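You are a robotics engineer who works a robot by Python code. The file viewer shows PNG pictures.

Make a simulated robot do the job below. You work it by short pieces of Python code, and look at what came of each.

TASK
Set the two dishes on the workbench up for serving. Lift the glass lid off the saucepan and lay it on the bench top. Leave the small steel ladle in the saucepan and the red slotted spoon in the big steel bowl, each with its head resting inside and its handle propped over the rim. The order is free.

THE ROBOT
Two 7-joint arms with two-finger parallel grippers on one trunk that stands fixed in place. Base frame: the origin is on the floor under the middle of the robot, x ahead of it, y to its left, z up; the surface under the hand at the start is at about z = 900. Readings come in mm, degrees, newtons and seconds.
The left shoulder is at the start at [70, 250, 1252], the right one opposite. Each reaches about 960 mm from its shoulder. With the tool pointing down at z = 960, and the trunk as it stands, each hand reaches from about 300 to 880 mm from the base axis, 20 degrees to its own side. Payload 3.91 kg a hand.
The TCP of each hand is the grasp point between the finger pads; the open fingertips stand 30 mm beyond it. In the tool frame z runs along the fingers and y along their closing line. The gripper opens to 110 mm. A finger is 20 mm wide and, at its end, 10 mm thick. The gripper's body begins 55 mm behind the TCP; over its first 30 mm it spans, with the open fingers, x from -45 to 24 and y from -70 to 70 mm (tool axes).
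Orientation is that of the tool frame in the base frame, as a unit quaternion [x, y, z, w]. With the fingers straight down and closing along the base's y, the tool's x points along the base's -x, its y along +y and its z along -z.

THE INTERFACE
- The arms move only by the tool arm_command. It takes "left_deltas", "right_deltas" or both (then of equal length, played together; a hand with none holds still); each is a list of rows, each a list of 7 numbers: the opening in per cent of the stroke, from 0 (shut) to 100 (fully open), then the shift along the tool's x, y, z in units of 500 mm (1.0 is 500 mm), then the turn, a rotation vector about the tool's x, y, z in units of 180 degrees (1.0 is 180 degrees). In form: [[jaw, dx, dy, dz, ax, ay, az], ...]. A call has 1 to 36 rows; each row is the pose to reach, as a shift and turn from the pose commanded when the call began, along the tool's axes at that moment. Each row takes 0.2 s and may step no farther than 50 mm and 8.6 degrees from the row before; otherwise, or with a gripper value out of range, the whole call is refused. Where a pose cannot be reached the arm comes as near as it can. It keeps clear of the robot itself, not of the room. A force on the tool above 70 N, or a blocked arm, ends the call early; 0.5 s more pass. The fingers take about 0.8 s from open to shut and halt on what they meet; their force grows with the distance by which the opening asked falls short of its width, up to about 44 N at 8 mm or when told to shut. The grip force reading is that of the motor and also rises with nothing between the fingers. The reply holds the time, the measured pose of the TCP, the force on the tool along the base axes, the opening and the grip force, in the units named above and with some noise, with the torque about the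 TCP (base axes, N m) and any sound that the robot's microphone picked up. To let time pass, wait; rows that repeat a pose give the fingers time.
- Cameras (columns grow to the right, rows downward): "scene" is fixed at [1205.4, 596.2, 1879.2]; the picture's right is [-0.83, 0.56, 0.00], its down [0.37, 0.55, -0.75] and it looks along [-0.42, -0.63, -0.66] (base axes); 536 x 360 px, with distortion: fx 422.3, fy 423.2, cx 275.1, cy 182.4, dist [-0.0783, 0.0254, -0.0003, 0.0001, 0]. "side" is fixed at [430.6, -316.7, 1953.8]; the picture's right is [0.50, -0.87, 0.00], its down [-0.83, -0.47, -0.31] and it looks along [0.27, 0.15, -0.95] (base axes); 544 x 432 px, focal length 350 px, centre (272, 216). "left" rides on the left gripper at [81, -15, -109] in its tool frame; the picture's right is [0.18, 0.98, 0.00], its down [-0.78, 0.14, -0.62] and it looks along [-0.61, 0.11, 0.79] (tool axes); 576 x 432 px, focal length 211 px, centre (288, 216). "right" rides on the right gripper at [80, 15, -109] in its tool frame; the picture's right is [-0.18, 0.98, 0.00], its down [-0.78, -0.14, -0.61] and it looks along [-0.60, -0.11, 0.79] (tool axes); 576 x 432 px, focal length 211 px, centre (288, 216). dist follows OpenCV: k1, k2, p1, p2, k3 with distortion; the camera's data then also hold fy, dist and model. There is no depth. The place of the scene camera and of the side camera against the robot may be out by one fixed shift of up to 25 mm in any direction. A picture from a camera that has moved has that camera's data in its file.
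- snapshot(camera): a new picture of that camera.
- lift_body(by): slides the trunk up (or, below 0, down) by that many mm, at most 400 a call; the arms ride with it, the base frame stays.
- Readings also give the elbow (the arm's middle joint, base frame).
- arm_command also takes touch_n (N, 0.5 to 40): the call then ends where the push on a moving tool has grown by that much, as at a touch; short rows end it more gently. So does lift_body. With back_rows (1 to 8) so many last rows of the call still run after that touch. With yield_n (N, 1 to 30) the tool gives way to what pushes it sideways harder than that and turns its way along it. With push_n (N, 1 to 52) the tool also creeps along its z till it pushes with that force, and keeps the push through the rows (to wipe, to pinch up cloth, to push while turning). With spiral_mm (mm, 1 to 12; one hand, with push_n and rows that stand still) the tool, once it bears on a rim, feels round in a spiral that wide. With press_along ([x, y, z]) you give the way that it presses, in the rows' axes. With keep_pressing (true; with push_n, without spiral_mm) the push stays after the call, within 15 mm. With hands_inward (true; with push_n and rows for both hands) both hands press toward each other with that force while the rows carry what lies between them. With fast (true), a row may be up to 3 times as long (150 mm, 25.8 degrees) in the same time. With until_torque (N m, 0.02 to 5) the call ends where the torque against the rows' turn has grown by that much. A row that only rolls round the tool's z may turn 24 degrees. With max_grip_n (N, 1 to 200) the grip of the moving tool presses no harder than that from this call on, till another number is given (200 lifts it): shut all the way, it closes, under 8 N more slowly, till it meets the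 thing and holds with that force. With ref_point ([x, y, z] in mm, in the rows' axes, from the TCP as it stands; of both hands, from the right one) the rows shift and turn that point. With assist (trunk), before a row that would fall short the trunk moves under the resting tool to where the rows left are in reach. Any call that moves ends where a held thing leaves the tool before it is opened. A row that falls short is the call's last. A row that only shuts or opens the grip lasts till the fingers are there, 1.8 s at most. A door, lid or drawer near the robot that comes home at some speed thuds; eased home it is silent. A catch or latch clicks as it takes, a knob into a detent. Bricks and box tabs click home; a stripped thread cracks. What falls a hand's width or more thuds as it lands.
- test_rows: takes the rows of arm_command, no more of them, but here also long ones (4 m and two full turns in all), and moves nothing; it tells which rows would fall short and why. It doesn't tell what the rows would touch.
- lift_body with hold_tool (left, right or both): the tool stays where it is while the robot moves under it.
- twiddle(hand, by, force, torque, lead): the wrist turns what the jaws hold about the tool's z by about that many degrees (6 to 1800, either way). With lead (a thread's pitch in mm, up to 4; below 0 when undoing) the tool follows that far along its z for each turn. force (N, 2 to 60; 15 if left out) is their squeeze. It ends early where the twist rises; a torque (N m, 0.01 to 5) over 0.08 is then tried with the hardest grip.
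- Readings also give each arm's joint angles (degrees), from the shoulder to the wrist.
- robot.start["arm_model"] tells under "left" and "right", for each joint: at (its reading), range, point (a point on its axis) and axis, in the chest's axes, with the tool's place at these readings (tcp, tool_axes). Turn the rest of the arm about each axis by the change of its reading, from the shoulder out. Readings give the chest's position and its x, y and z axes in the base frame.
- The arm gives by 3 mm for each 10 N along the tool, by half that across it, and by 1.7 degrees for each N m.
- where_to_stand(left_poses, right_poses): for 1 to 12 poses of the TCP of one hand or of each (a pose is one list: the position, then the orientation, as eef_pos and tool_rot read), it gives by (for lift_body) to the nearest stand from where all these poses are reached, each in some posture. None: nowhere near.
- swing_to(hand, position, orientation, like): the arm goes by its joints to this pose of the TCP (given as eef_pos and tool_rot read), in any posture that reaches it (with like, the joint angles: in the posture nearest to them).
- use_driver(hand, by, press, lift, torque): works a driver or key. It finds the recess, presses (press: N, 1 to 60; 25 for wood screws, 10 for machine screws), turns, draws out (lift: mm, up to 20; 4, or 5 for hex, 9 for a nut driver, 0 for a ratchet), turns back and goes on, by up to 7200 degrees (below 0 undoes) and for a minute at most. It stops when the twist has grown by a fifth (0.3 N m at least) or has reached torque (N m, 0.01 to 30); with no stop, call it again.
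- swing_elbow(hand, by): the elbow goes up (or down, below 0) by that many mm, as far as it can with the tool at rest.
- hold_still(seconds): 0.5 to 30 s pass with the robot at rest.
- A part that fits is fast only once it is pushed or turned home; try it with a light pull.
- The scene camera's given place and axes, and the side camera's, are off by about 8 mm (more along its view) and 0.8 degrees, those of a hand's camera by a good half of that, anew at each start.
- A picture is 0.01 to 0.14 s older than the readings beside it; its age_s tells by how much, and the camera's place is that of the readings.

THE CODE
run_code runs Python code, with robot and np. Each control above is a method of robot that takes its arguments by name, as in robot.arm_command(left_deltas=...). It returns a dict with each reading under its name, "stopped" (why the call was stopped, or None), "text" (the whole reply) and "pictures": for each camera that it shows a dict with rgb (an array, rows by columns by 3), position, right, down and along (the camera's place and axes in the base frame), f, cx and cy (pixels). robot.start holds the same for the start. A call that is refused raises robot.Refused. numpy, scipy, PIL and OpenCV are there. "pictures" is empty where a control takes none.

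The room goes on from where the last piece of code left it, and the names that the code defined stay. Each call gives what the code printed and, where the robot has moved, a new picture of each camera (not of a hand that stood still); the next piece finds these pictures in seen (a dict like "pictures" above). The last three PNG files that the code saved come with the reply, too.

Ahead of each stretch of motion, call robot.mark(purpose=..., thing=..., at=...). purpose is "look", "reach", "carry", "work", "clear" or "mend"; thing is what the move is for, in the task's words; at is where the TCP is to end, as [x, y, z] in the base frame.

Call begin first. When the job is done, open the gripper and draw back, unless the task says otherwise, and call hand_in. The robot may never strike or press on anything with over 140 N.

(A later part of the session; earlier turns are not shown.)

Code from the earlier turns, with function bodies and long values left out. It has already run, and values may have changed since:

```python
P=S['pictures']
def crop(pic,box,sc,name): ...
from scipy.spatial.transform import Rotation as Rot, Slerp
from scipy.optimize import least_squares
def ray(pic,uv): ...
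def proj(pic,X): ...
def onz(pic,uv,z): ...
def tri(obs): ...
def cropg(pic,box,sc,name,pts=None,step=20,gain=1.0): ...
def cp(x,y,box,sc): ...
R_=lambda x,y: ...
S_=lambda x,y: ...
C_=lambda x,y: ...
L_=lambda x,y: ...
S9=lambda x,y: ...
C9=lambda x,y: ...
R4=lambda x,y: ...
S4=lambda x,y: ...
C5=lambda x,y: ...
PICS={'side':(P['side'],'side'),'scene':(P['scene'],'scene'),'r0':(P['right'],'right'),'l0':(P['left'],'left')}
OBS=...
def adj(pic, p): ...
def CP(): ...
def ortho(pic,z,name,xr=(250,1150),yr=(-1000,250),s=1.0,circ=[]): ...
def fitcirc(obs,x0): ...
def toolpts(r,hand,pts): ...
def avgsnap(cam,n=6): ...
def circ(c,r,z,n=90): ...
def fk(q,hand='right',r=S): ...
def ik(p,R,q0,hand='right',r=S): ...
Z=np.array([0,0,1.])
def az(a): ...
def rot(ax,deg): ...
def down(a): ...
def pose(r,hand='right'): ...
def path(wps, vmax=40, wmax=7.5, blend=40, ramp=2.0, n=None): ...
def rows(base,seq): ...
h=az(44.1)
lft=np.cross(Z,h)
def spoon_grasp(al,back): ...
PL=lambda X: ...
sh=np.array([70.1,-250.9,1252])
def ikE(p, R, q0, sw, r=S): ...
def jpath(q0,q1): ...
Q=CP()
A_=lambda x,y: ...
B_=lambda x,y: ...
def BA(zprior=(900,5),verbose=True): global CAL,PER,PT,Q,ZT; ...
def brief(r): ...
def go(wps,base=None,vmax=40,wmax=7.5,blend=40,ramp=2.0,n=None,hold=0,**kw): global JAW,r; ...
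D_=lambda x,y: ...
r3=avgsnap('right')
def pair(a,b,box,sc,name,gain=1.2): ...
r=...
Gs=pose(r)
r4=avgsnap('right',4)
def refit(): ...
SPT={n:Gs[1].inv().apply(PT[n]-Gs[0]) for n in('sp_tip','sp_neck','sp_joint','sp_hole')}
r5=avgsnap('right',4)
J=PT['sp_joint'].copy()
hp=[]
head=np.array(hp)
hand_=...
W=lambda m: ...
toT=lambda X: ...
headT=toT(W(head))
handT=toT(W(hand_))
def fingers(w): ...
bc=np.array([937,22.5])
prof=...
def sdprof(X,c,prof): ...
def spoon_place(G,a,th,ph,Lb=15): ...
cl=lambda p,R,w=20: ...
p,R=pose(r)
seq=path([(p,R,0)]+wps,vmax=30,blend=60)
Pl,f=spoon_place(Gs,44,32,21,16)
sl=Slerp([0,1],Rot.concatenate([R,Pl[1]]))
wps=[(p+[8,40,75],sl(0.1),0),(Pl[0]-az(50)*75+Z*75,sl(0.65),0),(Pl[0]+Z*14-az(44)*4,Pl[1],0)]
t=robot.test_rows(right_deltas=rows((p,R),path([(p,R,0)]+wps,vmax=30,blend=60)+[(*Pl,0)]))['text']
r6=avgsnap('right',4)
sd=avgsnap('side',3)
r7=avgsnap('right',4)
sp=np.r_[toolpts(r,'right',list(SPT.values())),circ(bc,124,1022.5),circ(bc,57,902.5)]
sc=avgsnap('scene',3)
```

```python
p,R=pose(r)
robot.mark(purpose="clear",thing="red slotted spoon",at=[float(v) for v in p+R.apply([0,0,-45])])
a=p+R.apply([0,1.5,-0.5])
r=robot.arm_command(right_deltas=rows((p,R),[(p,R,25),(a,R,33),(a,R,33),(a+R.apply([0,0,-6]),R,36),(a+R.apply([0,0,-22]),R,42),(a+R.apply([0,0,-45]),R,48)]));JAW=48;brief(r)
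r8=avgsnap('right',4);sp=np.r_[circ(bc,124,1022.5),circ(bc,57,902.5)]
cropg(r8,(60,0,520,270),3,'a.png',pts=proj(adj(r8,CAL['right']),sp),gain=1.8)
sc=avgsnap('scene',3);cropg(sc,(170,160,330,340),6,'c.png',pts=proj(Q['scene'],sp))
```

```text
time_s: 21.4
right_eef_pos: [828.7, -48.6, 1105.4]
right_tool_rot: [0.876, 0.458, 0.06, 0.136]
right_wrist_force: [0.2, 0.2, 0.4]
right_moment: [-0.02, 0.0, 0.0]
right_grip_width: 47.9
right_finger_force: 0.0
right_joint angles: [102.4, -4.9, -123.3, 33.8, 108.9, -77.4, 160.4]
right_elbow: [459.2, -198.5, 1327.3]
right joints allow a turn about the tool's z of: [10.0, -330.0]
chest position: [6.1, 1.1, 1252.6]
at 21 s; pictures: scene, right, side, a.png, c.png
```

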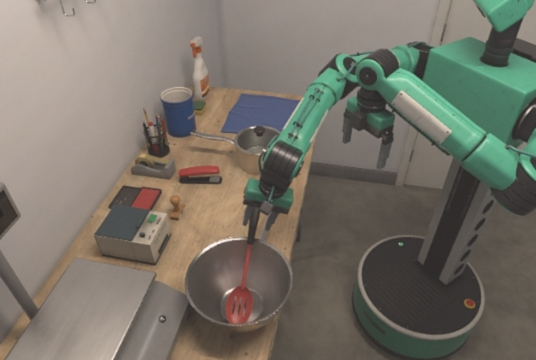

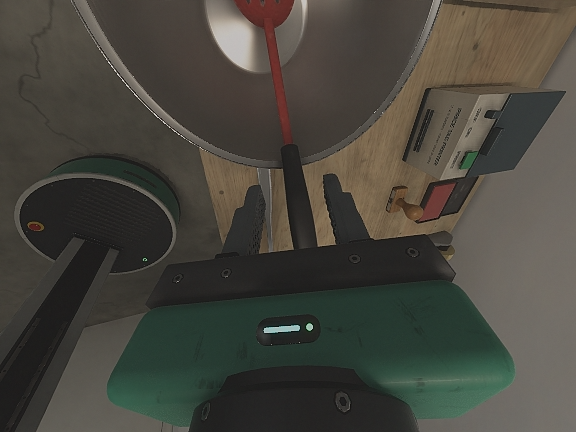

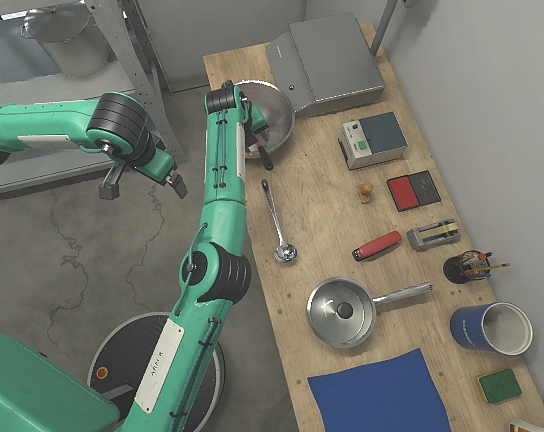

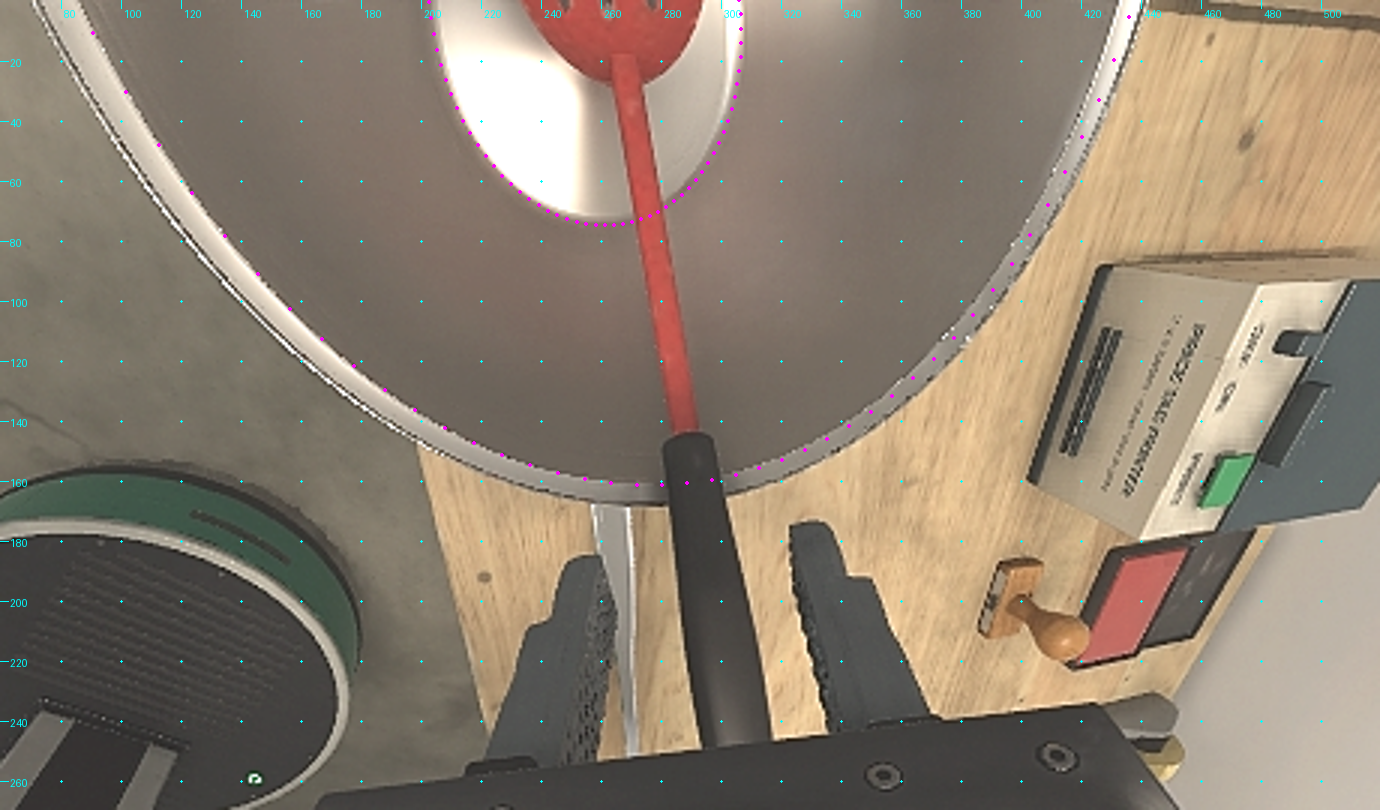

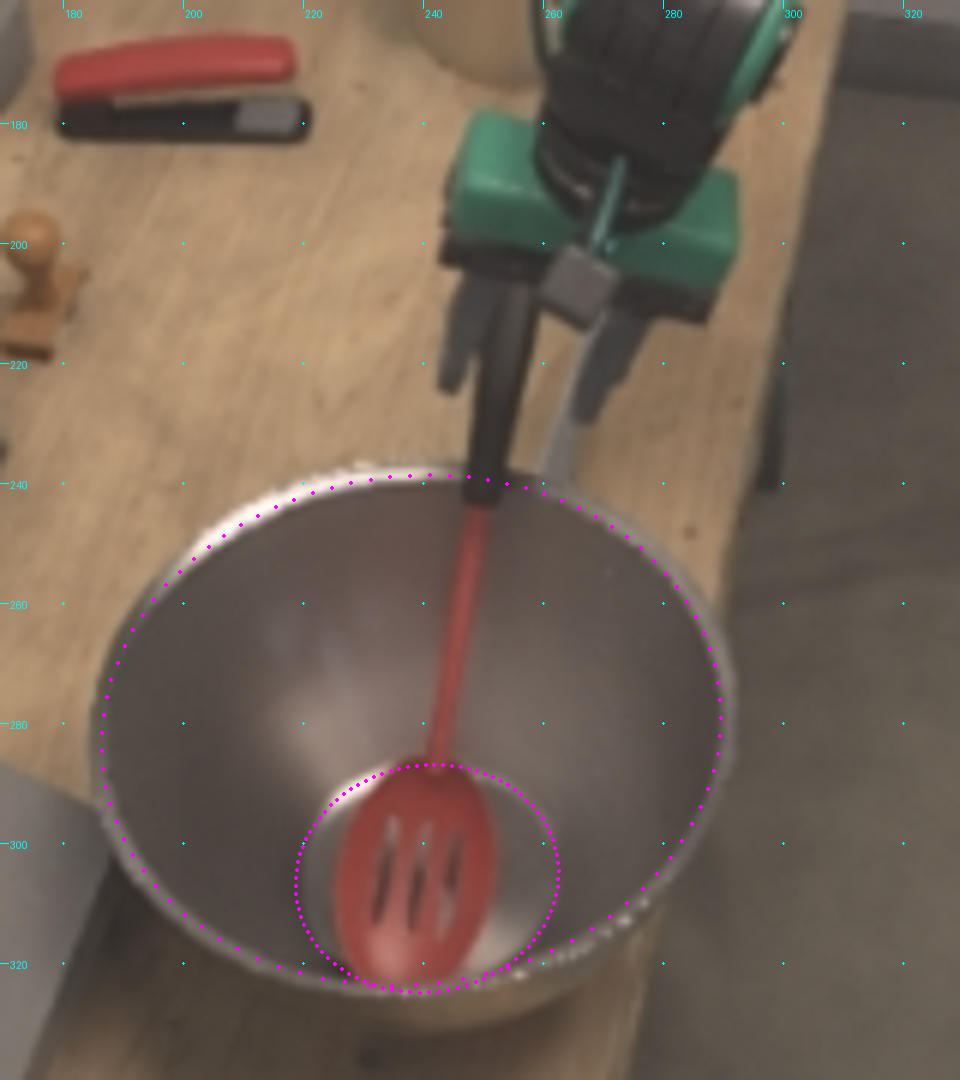

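```python
pc=np.array([565.8,-466.0])
sc=avgsnap('scene',8)
pts=np.r_[circ(pc,20,1035,36),circ(pc,10,1013,18),circ(pc,90,993),circ(pc,84,905)]
cropg(sc,(228,118,292,180),16,'a.png',pts=proj(Q['scene'],pts),gain=1.6,step=10)
cropg(r5,(160,20,260,270),6,'b.png',gain=1.8,step=10)
cropg(P['right'],(380,150,465,220),14,'c.png',gain=1.6,step=10)
```

```text
at 21 s; pictures: a.png, b.png, c.png
```

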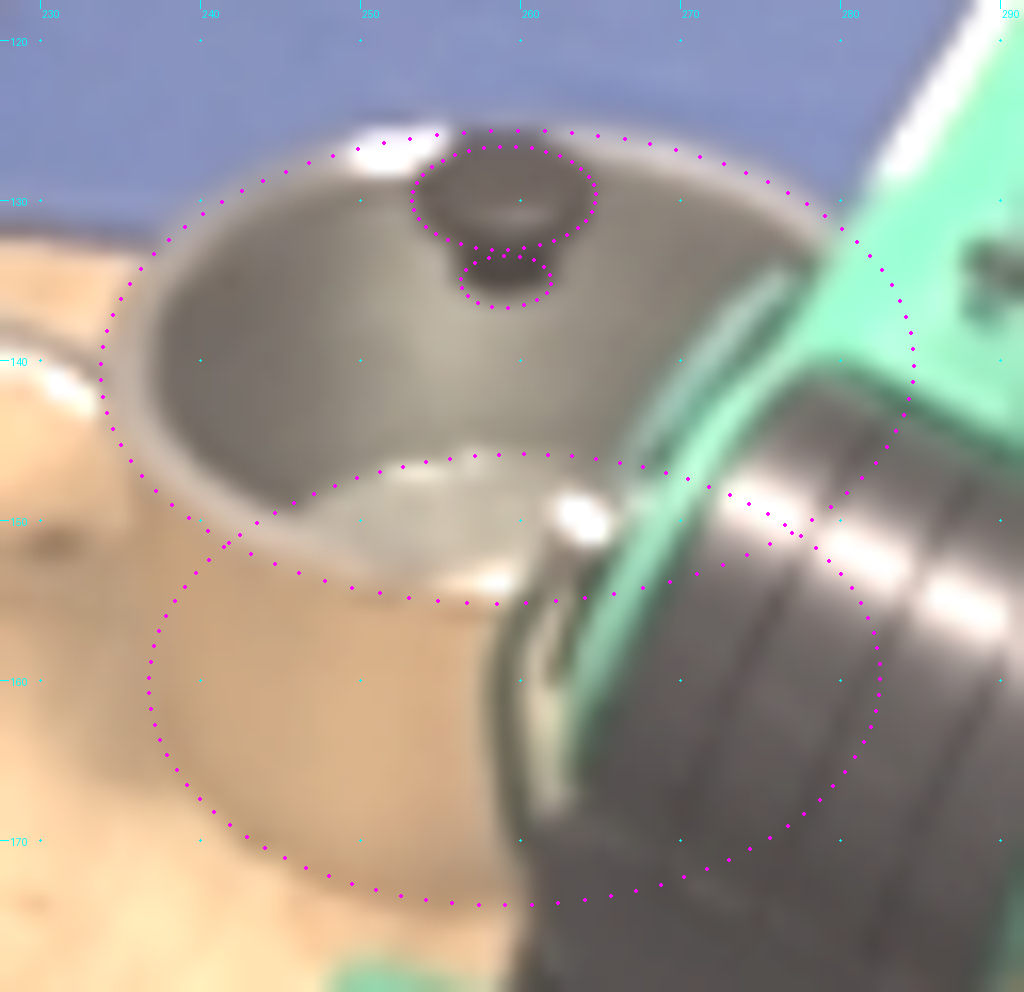

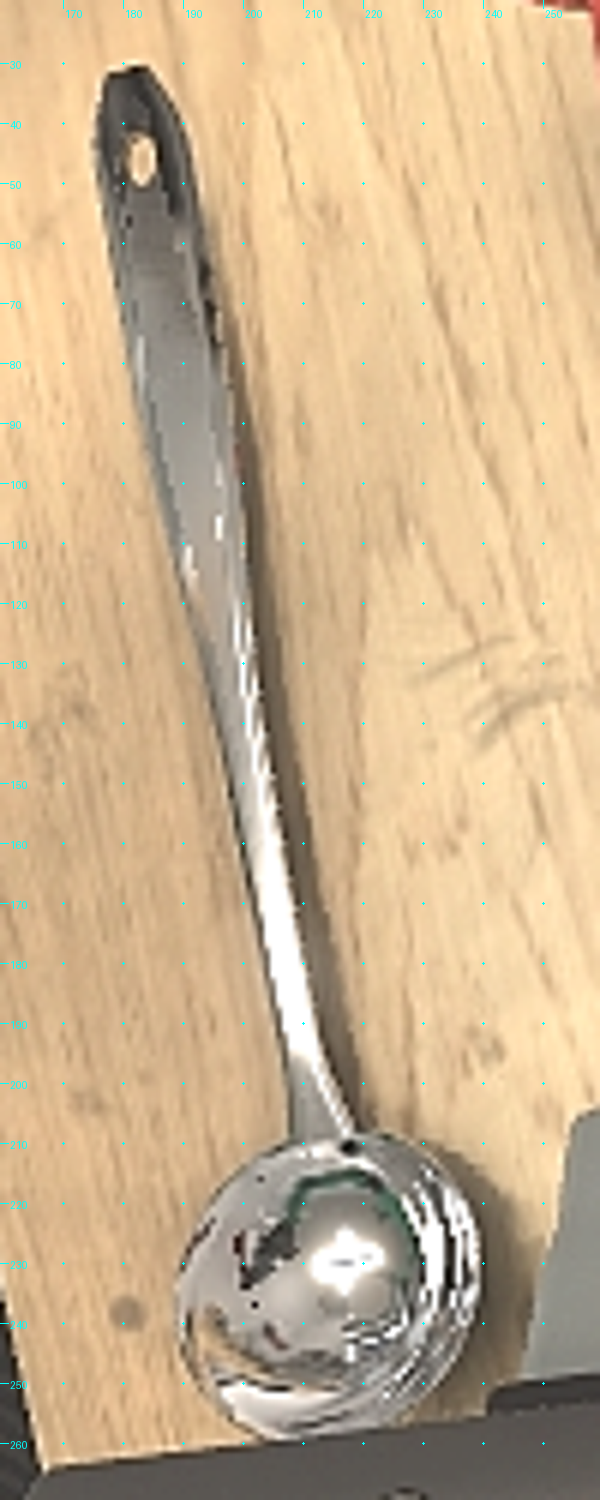

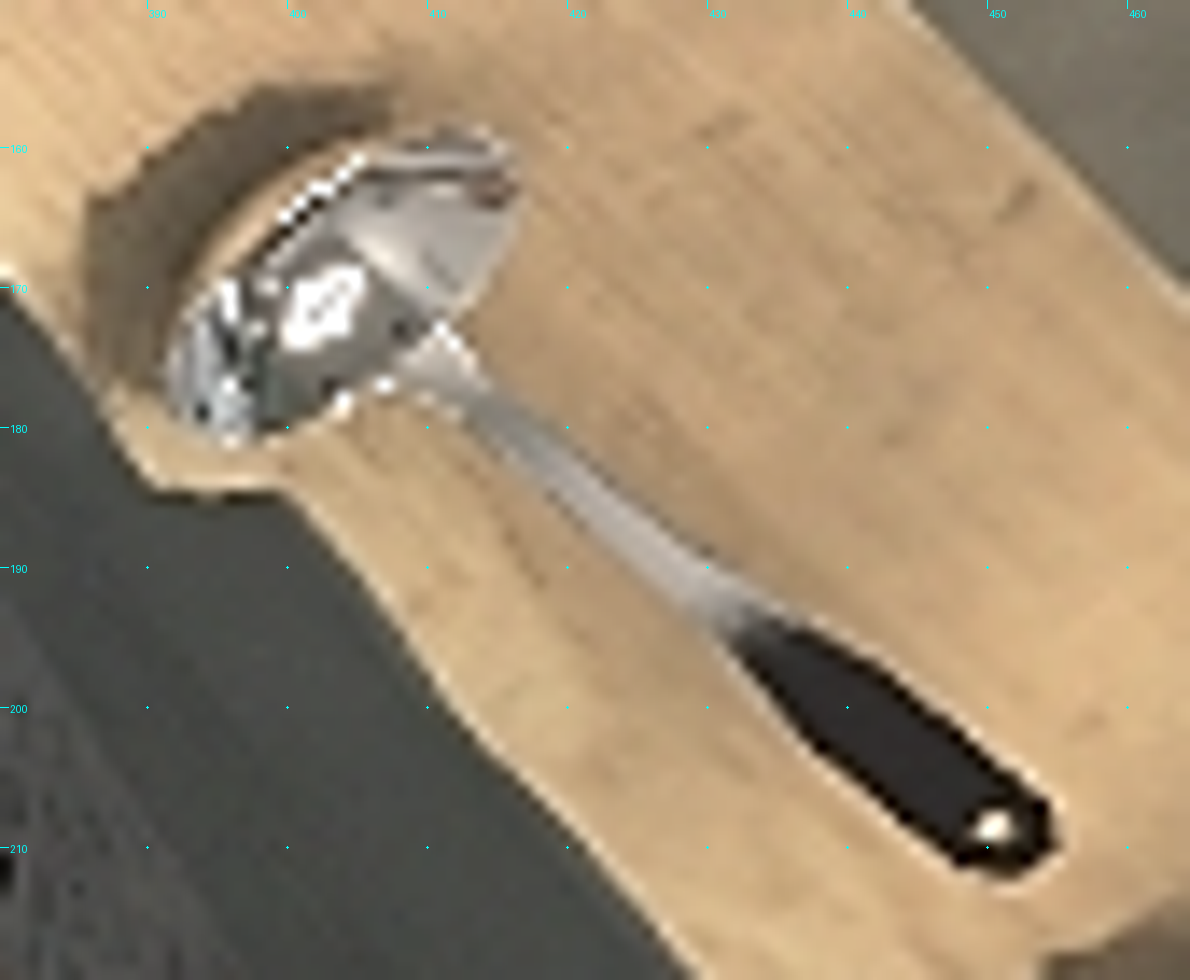

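```python
Q['r5']=adj(r5,CAL['right']);Q['r4']=adj(r4,CAL['right'])
E_=lambda x,y:cp(x,y,(160,20),6);F_=lambda x,y:cp(x,y,(380,150),14);H_=lambda x,y:cp(x,y,(125,150),10)
rimobs=[('r2',H_(*p)) for p in[(97,830),(130,650),(240,480),(330,415),(620,383),(750,470),(823,660),(790,840),(680,985),(540,1085),(380,1130),(240,1090),(130,975)]]+\
[('r5',E_(*p)) for p in[(173,1320),(205,1215),(270,1152),(400,1138),(465,1195),(483,1260),(455,1360),(390,1420),(225,1420)]]+\
[('r0',F_(*p)) for p in[(165,370),(235,447),(340,408),(490,275),(522,185),(450,125),(360,160),(285,215),(205,290)]]+\
[('l0',L_(*p)) for p in[(617,510),(685,456),(770,490),(818,565),(750,623),(660,585)]]+\
[('scene',C9(*p)) for p in[(660,775),(755,690),(845,775),(790,848),(690,715),(820,715),(690,838)]]
def rimres(x):
    n=np.r_[x[3:5],1];n/=np.linalg.norm(n);o_=[]
    for k,uv in rimobs:
        o,d=ray(Q[k],uv);X=o+d*((x[:3]-o)@n)/(d@n);o_.append(np.linalg.norm(X-x[:3])-x[5])
    return o_
s=least_squares(rimres,[640,-260,925,0,0,33]);print(np.round(s.x,2).tolist(),s.fun)
LC=s.x[:3];LN=np.r_[s.x[3:5],1];LN/=np.linalg.norm(LN);LR=s.x[5]
hole,e=tri([(Q['r5'],E_(142,159)),(Q['r0'],F_(993,826)),(Q['r1'],A_(266,395)),(Q['side'],S9(223,218))]);print('hole',hole,e)
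neck,e=tri([(Q['r5'],E_(321,1136)),(Q['r0'],F_(418,343)),(Q['r2'],H_(464,396)),(Q['r1'],B_(341,1053)),(Q['l0'],L_(797,606)),(Q['scene'],C9(737,857))]);print('neck',neck,e)
lend,e=tri([(Q['r5'],E_(124,68)),(Q['r0'],F_(1040,866)),(Q['r1'],B_(171,115)),(Q['l0'],L_(1174,957))]);print('end',lend,e)
d=lend-LC;LA=np.degrees(np.arctan2(d[1],d[0]));g=az(LA);gl=np.cross(Z,g);print('az',LA,'tilt',np.degrees(np.arcsin([LN@g,LN@gl])))
L0=np.r_[LC[:2],ZT]
cen={'r2':[D_(*p) for p in[(325,50),(342,170),(372,300),(404,460),(430,600),(457,750),(485,870)]],
'r5':[E_(*p) for p in[(165,290),(192,430),(217,570),(236,700),(264,850),(295,1010),(310,1090)]],
'r0':[F_(*p) for p in[(470,398),(570,478),(660,555),(745,630),(840,705),(930,775)]],
'l0':[L_(*p) for p in[(830,635),(900,702),(960,758),(1010,806),(1110,900)]],
'scene':[C9(*p) for p in[(722,900),(700,990),(680,1070),(660,1150)]],
'side':[S9(*p) for p in[(248,300),(280,400),(308,500),(335,600),(368,700)]],
'r1':[B_(*p) for p in[(205,300),(236,460),(260,600),(283,750),(310,900),(330,1010)]]}
kn=np.array([25,60,100,140,180,220,255.])
from scipy.interpolate import CubicSpline
ss=np.linspace(25,255,461)
def curve(x):return L0+np.outer(ss,g)+np.outer(np.polyval(x[7:10],(ss-140)/100),gl)+np.outer(CubicSpline(kn,x[:7],bc_type='natural')(ss),Z)
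def cres(x):
    C=curve(x);o=[]
    for k,L in cen.items():
        uv=proj(Q[k],C);T=np.gradient(uv,axis=0);T/=np.linalg.norm(T,axis=1)[:,None]
        for a in L:
            i=np.argmin(np.linalg.norm(uv-a,axis=1));dd=uv[i]-a;o.append(dd[0]*T[i,1]-dd[1]*T[i,0])
    for X in(neck,lend):
        i=np.argmin(abs(ss-(X-L0)@g));o+=[(C[i]-X)@gl,(C[i]-X)[2]]
    return np.r_[o,0.08*np.diff(x[:7],2)]
s=least_squares(cres,[25,30,30,25,15,8,3,0,0,0],diff_step=None);print(s.x,s.fun);LX=s.x
print('neck s',(neck-L0)@g,(neck-L0)@gl,'end s',(lend-L0)@g)
```

```text
[643.67, -262.72, 922.07, 0.28, 0.29, 33.88] [ 0.1 -0.1  0.2 -0.2 -1.2 -0.7  0.4  0.8 -0.1  0.1  1.   0.8  0.6  0.
 -1.2 -1.   0.2  0.8  1.   0.5 -0.7 -0.2  0.4  1.5  0.6  0.5 -0.3  1.2
 -0.1 -1.7  0.2 -0.9  0.2  0.3  0.4  0.  -1.  -0.5 -0.5  0.3 -0.1 -1.
 -0.3  0.1]
hole [809.3 -95.4 900.6] [0.5, 0.3, 0.2, 0.3]
neck [ 664.6 -241.6  909.5] [0.3, 0.9, 1.5, 0.7, 2.1, 1.6]
end [821.8 -82.  899.4] [0.8, 1.2, 0.4, 1.8]
az 45.40452136550073 tilt [21.9 -0. ]
[ 9.8 12.3  9.9  8.3  6.2  1.6 -0.   0.2 -0.1 -0.3] [-0.1 -1.  -0.2 -0.3 -0.2 -0.3 -0.5 -0.2  0.8  0.8 -0.1  0.2  0.6  0.1
  0.3  0.1  0.2  0.5  0.3  0.2  0.  -0.3 -0.4 -0.5 -0.2 -0.  -0.2 -0.4
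 -0.5 -0.   0.  -0.2 -0.5 -0.2  0.3  0.9  0.7  0.2  0.4  0.2  0.2  0.2
 -0.1 -0.  -0.4  0.1 -0.  -0.2  0.2]
neck s 29.740233453380537 -0.09571138504622868 end s 253.78291353359344
at 21 s; pictures: none, as the robot has not moved
```

```python
p,R=pose(r);RL=down(175);sl=Slerp([0,1],Rot.concatenate([R,RL]))
wps=[(p+[-12,0,70],sl(0.03),52),(np.array([780,-110,1180.]),sl(0.2),58),(np.r_[pc+[22,35],1135],sl(0.95),68),(np.r_[pc,1088],RL,68)]
seq=path([(p,R,JAW)]+wps,vmax=42,wmax=8,blend=50)
spoonW=Pl[0]+Z*4+Pl[1].apply(handT)
from scipy.spatial.distance import cdist
print([round(cdist(a+b.apply(fingers(j)),spoonW).min()) for a,b,j in seq])
LP=np.array([806,-304.])
t=robot.test_rows(right_deltas=rows((p,R),seq+[(np.r_[pc,1052],RL,0),(np.r_[pc,1100],RL,0),(np.r_[LP,1100],RL,0),(np.r_[LP,955],RL,0)]))['text'];print(t)
assert t.startswith('every')
robot.mark(purpose="reach",thing="glass lid",at=[565.8,-466.,1052.])
go(wps,vmax=42,wmax=8,blend=50)
r9=avgsnap('right',4);pts=np.r_[circ(pc,20,1035,36),circ(pc,10,1017,18),circ(pc,90,993)]
cropg(r9,(150,0,450,270),4,'a.png',pts=proj(adj(r9,CAL['right']),pts),gain=1.6)
```

```text
[39, 58, 73, 63, 57, 60, 61, 68, 83, 104, 129, 156, 185, 215, 245, 275, 306, 334, 355, 361]
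every row is in reach
20 rows
time_s: 26.5
right_eef_pos: [567.9, -466.1, 1089.0]
right_tool_rot: [0.045, 0.999, -0.004, -0.001]
right_wrist_force: [-1.0, 0.9, -0.6]
right_moment: [0.01, 0.01, 0.0]
right_grip_width: 67.8
right_finger_force: 0.1
right_joint angles: [117.6, 67.3, -121.2, 97.8, 99.0, -83.4, 32.2]
right_elbow: [227.5, -611.2, 1324.0]
right joints allow a turn about the tool's z of: [140.0, -200.0]
chest position: [5.6, -1.8, 1252.8]
err [ 2.1 -0.1  1. ] [-0.5  0.1 -0.2]
at 27 s; pictures: scene, right, side, a.png
```

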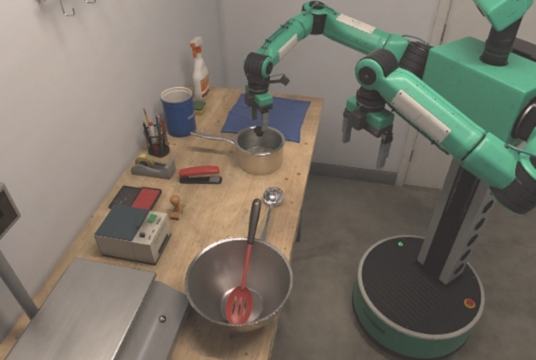

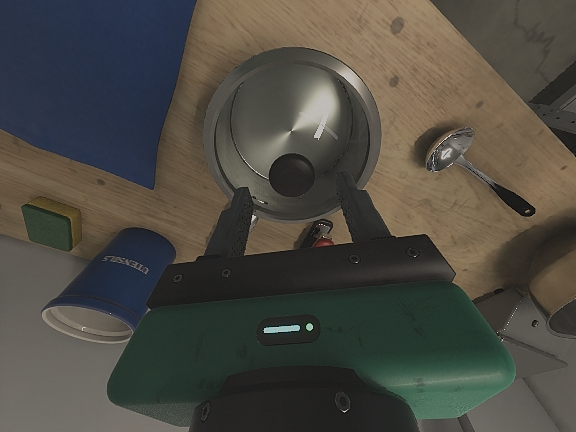

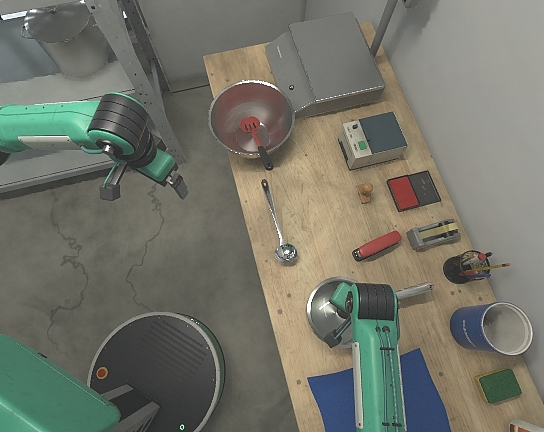

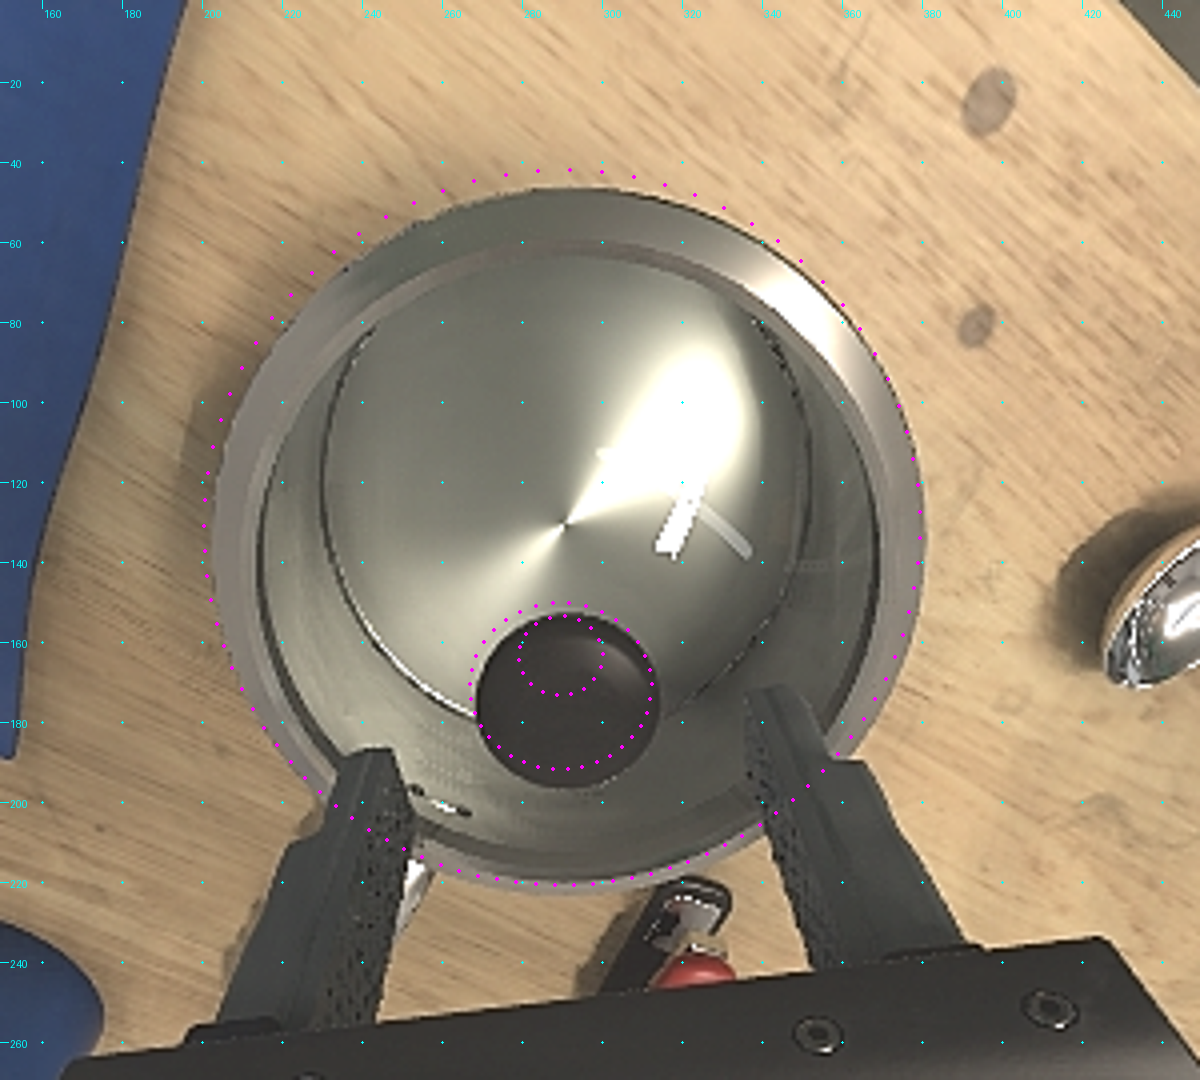

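```python
I_=lambda x,y:cp(x,y,(150,0),4)
PICS['r9']=(r9,'right');q9=adj(r9,CAL['right'])
for n,a in dict(K1=(989,102),K2=(976,326),panbot=(566,525),c1=(14,758)).items():
    OBS[n][1]['r9']=I_(*a);print(n,onz(q9,I_(*a),PT[n][2])-PT[n])
BA((899.5,0.5),False)
kn_=[I_(*a) for a in[(476,703),(568,612),(660,700),(566,788),(503,638),(635,638),(503,765),(632,763)]]
ld_=[I_(*a) for a in[(213,530),(570,187),(927,530),(570,894),(320,283),(820,280),(300,765),(850,750)]]
def fitz(pic,L,z):
    X=np.array([onz(pic,a,z) for a in L]);s=least_squares(lambda x:np.hypot(X[:,0]-x[0],X[:,1]-x[1])-x[2],[*X.mean(0)[:2],30]);return s.x
for qq in(q9,Q['r9']):print(fitz(qq,kn_,1034),fitz(qq,ld_,992))
print(refit(),PT['panbot'],PT['knobtop'])
```

```text
K1 [2.1 1.  0. ]
K2 [1.9 0.9 0. ]
panbot [2.  2.2 0. ]
c1 [2.3 0.5 0. ]
{'side': [5.06, 6.77, 23.1, -0.21, 0.67, -0.19], 'scene': [-15.42, 6.59, 19.82, 0.02, 0.46, -0.02], 'right': [-3.59, -0.54, -7.97, 0.03, 0.17, -0.16], 'left': [-1.94, 2.43, 0.3, -0.33, -0.12, -0.5], 'r0': [0.19, 0.22, 0.03, -0.06, 0.05, 0.0], 'l0': [-0.06, 0.07, 0.01, -0.02, -0.01, -0.02], 'r1': [0.13, 0.23, -0.03, -0.0, 0.03, 0.02], 'r2': [-0.11, -0.18, 0.02, 0.02, -0.03, -0.01], 'r9': [-0.33, -0.29, -0.17, 0.05, -0.04, -0.02]} 899.4181664443647
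[ 570.2 -465.6   21.3] [ 569.  -464.7   90.6]
[ 569.  -466.    21.3] [ 567.7 -465.1   90.5]
(array([ 566.3, -465.1,  993.2,   89.9]), array([ 936.6,   22.2, 1022.9,  131. ])) [ 565.9 -465.3  909.4] [ 566.3 -465.8 1039. ]
at 27 s; pictures: none, as the robot has not moved
```

```python
robot.mark(purpose="reach",thing="glass lid",at=[569.,-465.7,1051.5])
p,R=pose(r);KG=np.array([569,-465.7,1051.5])
seq=path([(p,R,68),(KG,RL,60)],vmax=18,ramp=1.5)+[(KG,RL,0),(KG,RL,0)]
r=robot.arm_command(right_deltas=rows((p,R),seq),max_grip_n=40);JAW=0;brief(r);Gl=pose(r)
r10=avgsnap('right',3);q10=adj(r10,CAL['right']);pts=np.r_[circ(KG,21.3,1034,36),circ(KG,90.5,992)]
cropg(r10,(150,0,450,270),4,'a.png',pts=proj(q10,pts),gain=1.6)
```

```text
time_s: 28.8
right_eef_pos: [567.3, -465.2, 1052.0]
right_tool_rot: [0.045, 0.999, 0.001, -0.001]
right_wrist_force: [0.4, -1.1, -1.1]
right_mean force: [0.17, -0.23, -0.26]
right_moment: [-0.06, -0.02, 0.02]
right_grip_width: 40.2
right_finger_force: 44.4
right_joint angles: [113.4, 67.4, -121.5, 97.9, 97.4, -79.2, 32.5]
right_elbow: [230.8, -612.5, 1309.3]
right joints allow a turn about the tool's z of: [140.0, -200.0]
chest position: [5.8, -2.2, 1252.8]
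at 29 s; pictures: scene, right, side, a.png
```

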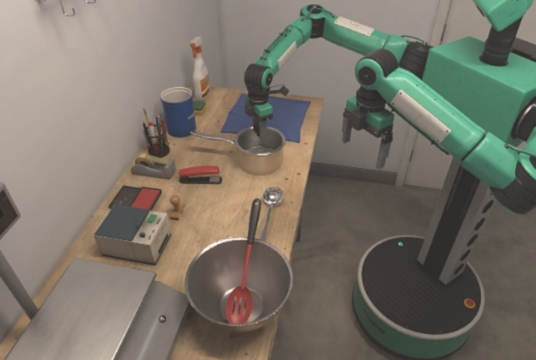

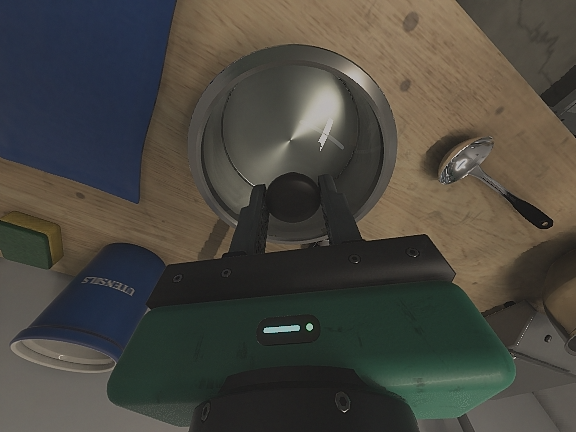

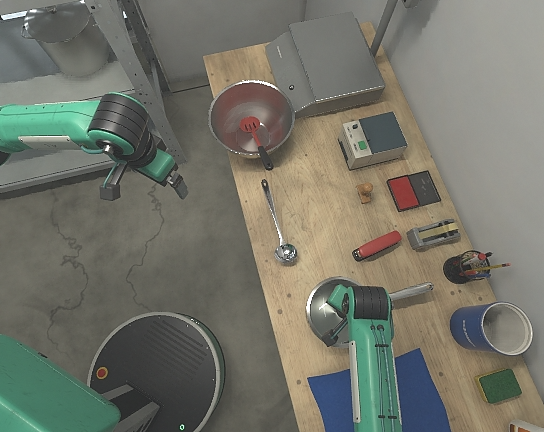

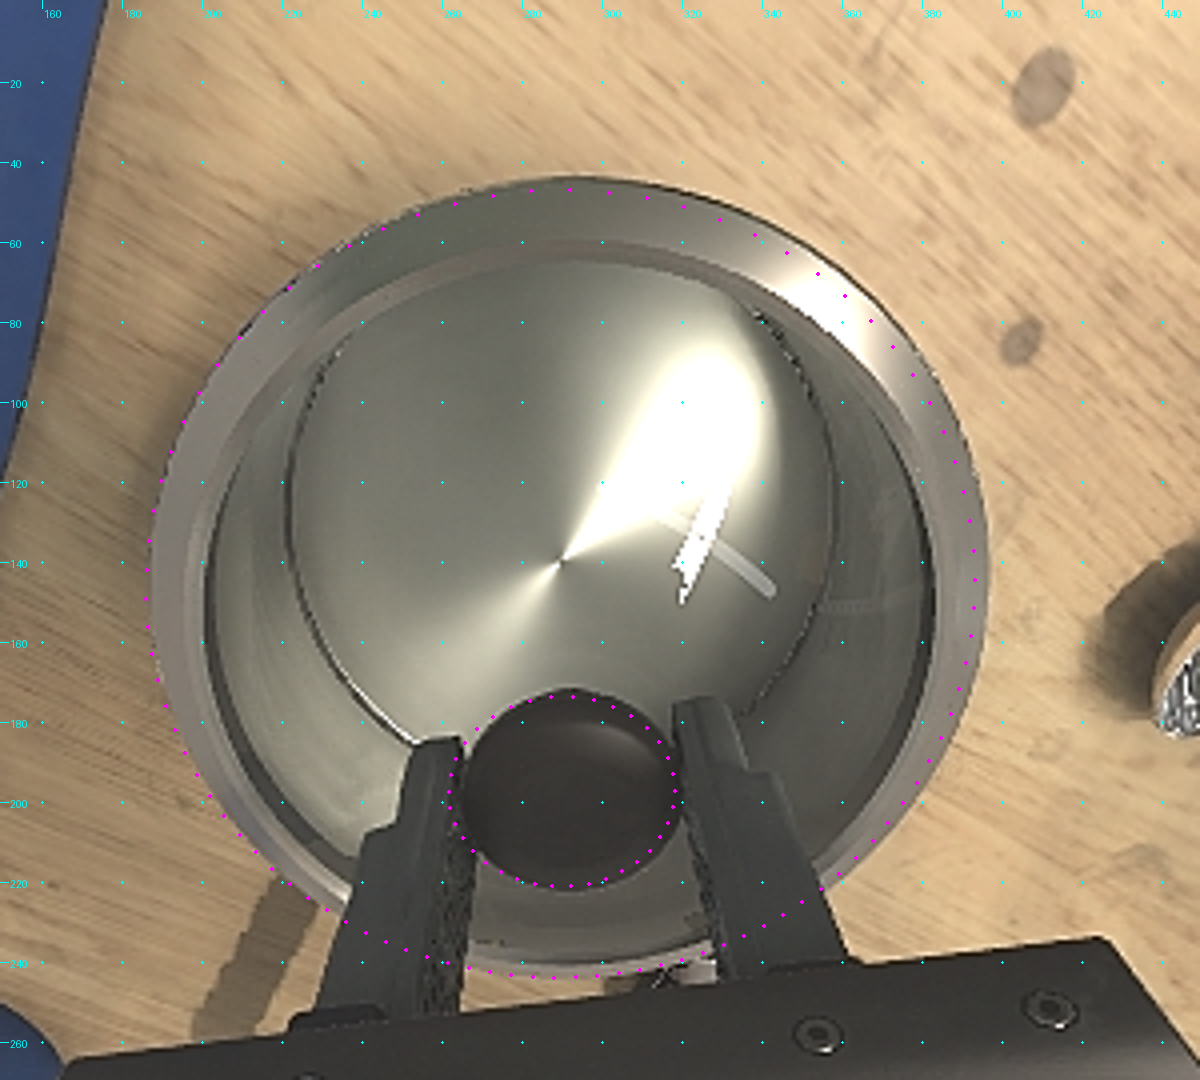

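```python
p,R=pose(r)
robot.mark(purpose="carry",thing="glass lid",at=[806.,-304.,968.])
go([(p+Z*55,R,0),(np.array([735,-352,1103.]),R,0),(np.r_[LP,1050],R,0),(np.r_[LP,987],R,0)],vmax=30,blend=35,ramp=3)
r11=avgsnap('right',3);q11=adj(r11,CAL['right'])
cropg(r11,(100,0,500,270),3,'a.png',gain=1.6)
sc=avgsnap('scene',3);cropg(sc,(150,110,310,260),6,'c.png',pts=proj(Q['scene'],circ(pose(r)[0],90,pose(r)[0][2]-60)))
```

```text
18 rows
time_s: 32.9
right_eef_pos: [807.6, -302.6, 988.8]
right_tool_rot: [0.044, 0.999, 0.001, -0.002]
right_wrist_force: [-0.5, -0.5, -2.4]
right_moment: [0.0, -0.02, 0.0]
right_grip_width: 40.2
right_finger_force: 43.9
right_joint angles: [93.1, 21.7, -116.0, 40.5, 111.2, -76.2, 20.7]
right_elbow: [449.1, -380.1, 1262.0]
right joints allow a turn about the tool's z of: [160.0, -190.0]
chest position: [6.6, -1.0, 1250.3]
err [1.6 1.4 1.8] [0.  0.1 0.1]
at 33 s; pictures: scene, right, side, a.png, c.png
```

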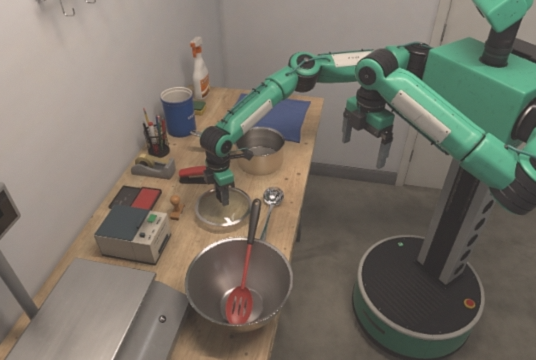

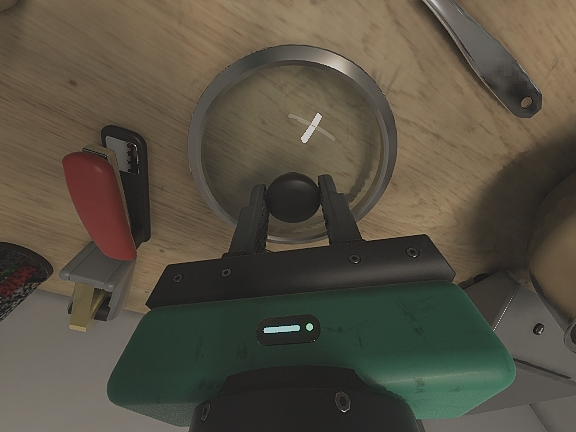

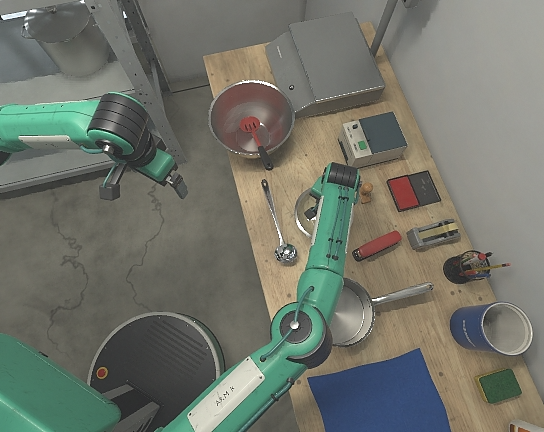

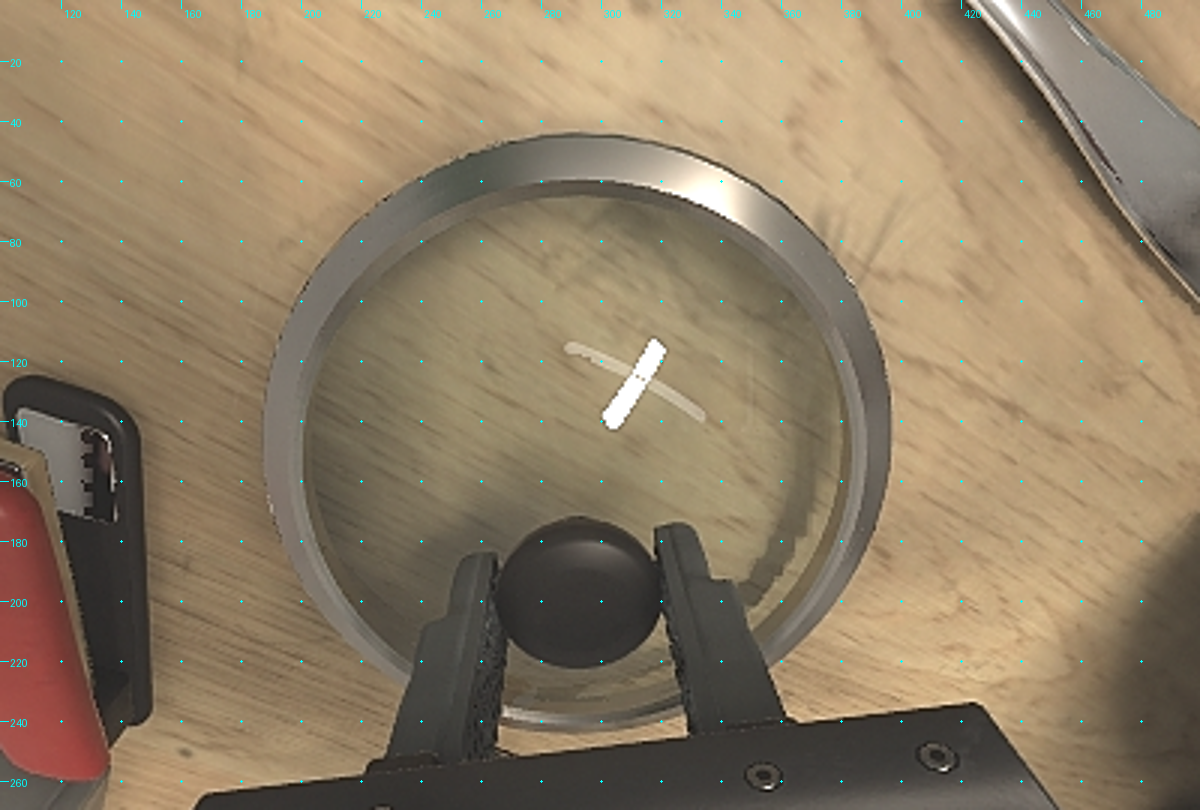

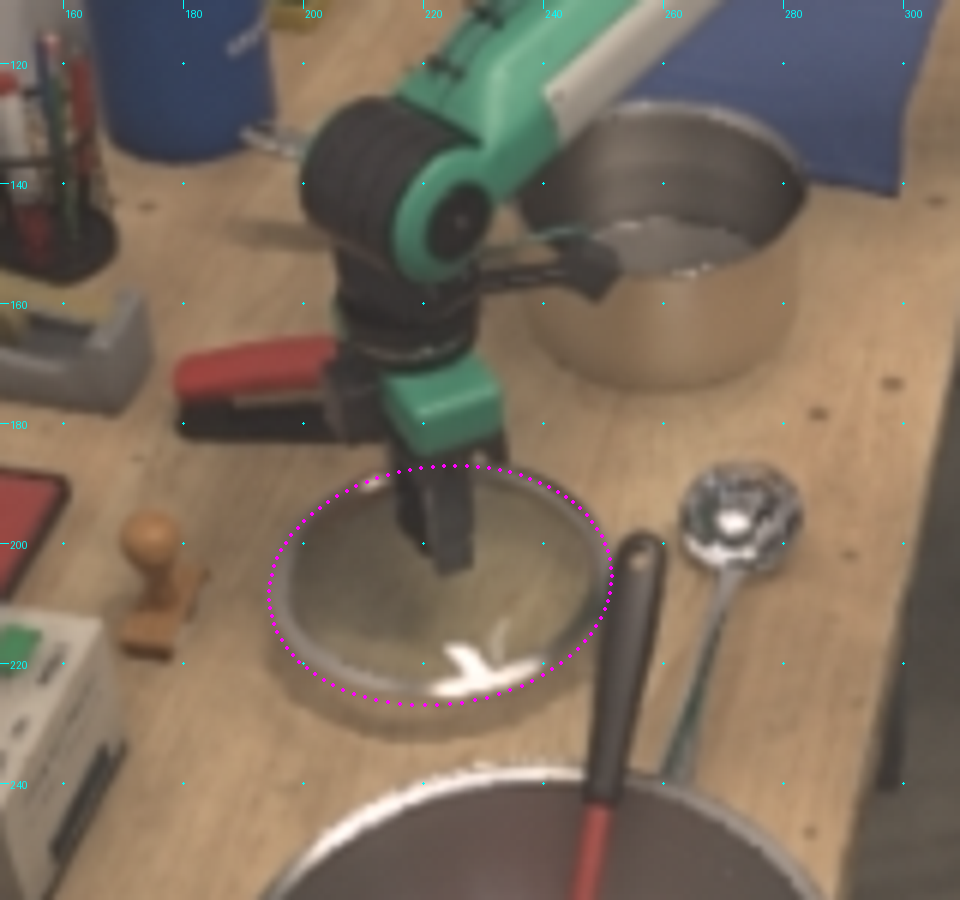

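```python
p,R=pose(r)
robot.mark(purpose="carry",thing="glass lid",at=[807.,-303.,966.])
go([(np.r_[p[:2],957],R,0)],vmax=3.2,ramp=0.01,touch_n=3)
r12=avgsnap('right',3);q12=adj(r12,CAL['right'])
C=curve(LX)
cropg(r12,(376,0,576,150),5,'a.png',gain=1.6,pts=proj(q12,np.r_[C[::10],[hole]]))
```

```text
11 rows
time_s: 35.4
right_eef_pos: [805.9, -299.9, 965.5]
right_tool_rot: [0.044, 0.999, 0.001, -0.002]
right_wrist_force: [-0.3, 0.2, -3.4]
right_moment: [0.02, -0.02, 0.0]
right_grip_width: 40.2
right_finger_force: 44.0
right_joint angles: [91.0, 21.3, -115.3, 39.7, 110.2, -74.9, 20.6]
right_elbow: [446.5, -380.4, 1248.4]
right joints allow a turn about the tool's z of: [160.0, -190.0]
chest position: [6.8, -0.9, 1250.3]
stopped in row 10 (right hand): the force on the tool changed by as much as was asked; the commanded pose now lies on the row's line, as far along as the tool got
err [-1.7  2.7  8.5] [0. 0. 0.]
at 35 s; pictures: scene, right, side, a.png
```

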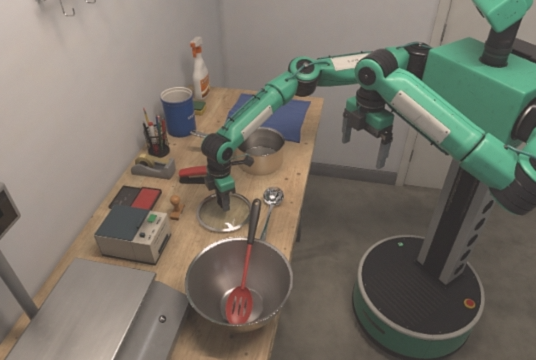

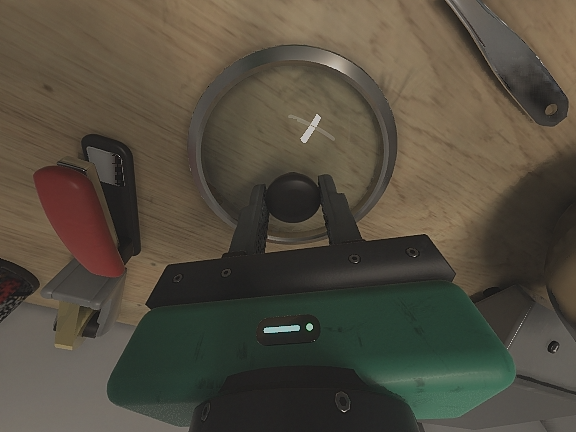

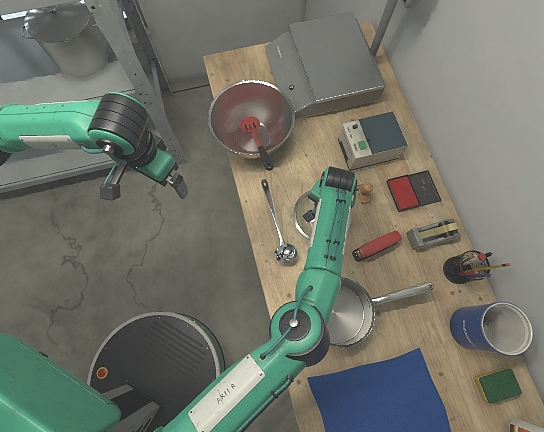

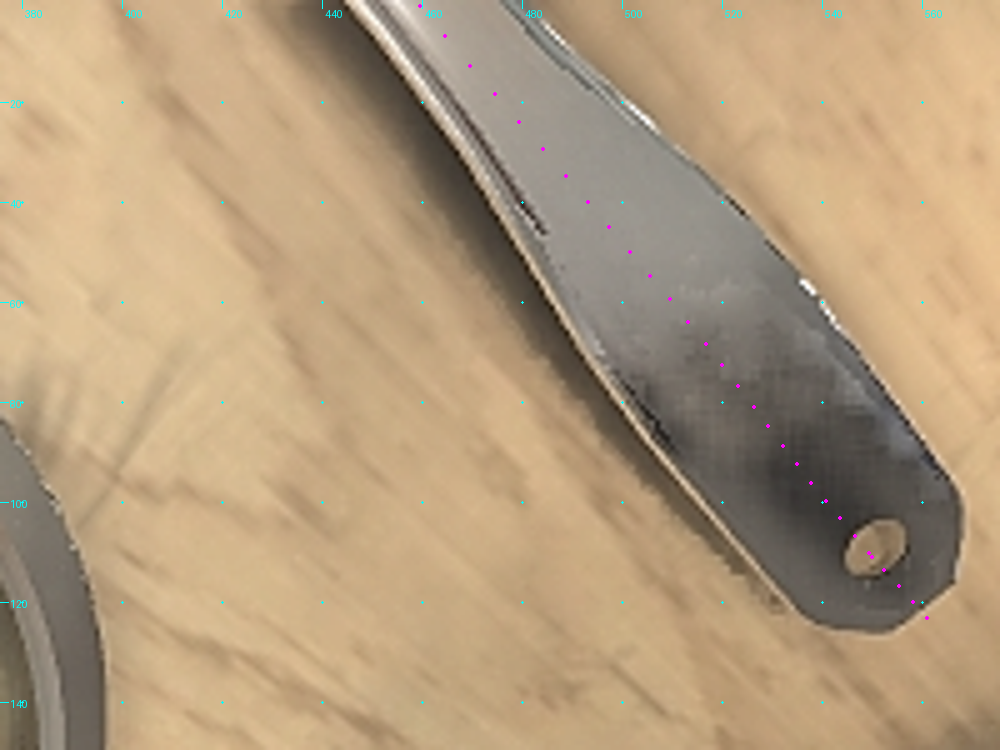

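```python
sph,e=tri([(Q['scene'],cp(640,560,(150,110),6)),(Q['side'],(268,165))]);print('spoon hole',sph,e)
p,R=pose(r)
RG=down(LA+180);GLd=L0+g*103+Z*31.5;print(GLd,np.hypot(*(GLd-sph)[:2]))
robot.mark(purpose="clear",thing="glass lid",at=[float(v) for v in p+Z*35])
r=robot.arm_command(right_deltas=rows((p,R),[(p-Z*1,R,0),(p-Z*1,R,58),(p+Z*8,R,58),(p+Z*32,R,58)]));JAW=58;brief(r)
p,R=pose(r);sl=Slerp([0,1],Rot.concatenate([R,RG]))
robot.mark(purpose="reach",thing="small steel ladle",at=[float(v) for v in GLd])
go([(p+(GLd-p)*[.2,.2,0]+Z*8,sl(0.2),54),(GLd+Z*65-(GLd-p)*[.08,.08,0],sl(0.97),34),(GLd+Z*22,RG,32)],vmax=30,blend=30)
r13=avgsnap('right',4);q13=adj(r13,CAL['right'])
cropg(r13,(190,0,390,270),5,'a.png',gain=1.6,pts=proj(q13,np.r_[C[::20],[hole]]))
```

```text
spoon hole [ 794.9 -117.2 1083.8] [0.9, 0.9]
[ 716.  -189.4  930.9] 106.93115529814946
time_s: 37.4
right_eef_pos: [806.2, -301.4, 998.5]
right_tool_rot: [0.045, 0.999, -0.001, 0.002]
right_wrist_force: [-0.6, 0.2, -0.2]
right_moment: [0.0, 0.0, -0.01]
right_grip_width: 58.1
right_finger_force: 0.1
right_joint angles: [93.7, 22.6, -114.2, 42.2, 109.2, -77.1, 21.9]
right_elbow: [446.4, -387.5, 1267.3]
right joints allow a turn about the tool's z of: [150.0, -190.0]
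chest position: [6.2, -0.8, 1250.3]
11 rows
time_s: 40.5
right_eef_pos: [715.9, -189.8, 952.5]
right_tool_rot: [-0.388, 0.922, 0.0, -0.001]
right_wrist_force: [0.7, 0.2, 0.2]
right_moment: [-0.01, 0.0, 0.0]
right_grip_width: 31.9
right_finger_force: 0.0
right_joint angles: [93.9, 25.9, -114.2, 70.5, 101.2, -70.0, -3.7]
right_elbow: [435.2, -408.1, 1266.0]
right joints allow a turn about the tool's z of: [180.0, -160.0]
chest position: [5.4, -0.7, 1252.0]
err [-0.1 -0.4 -0.4] [-0.   0.1  0.2]
at 41 s; pictures: scene, right, side, a.png
```

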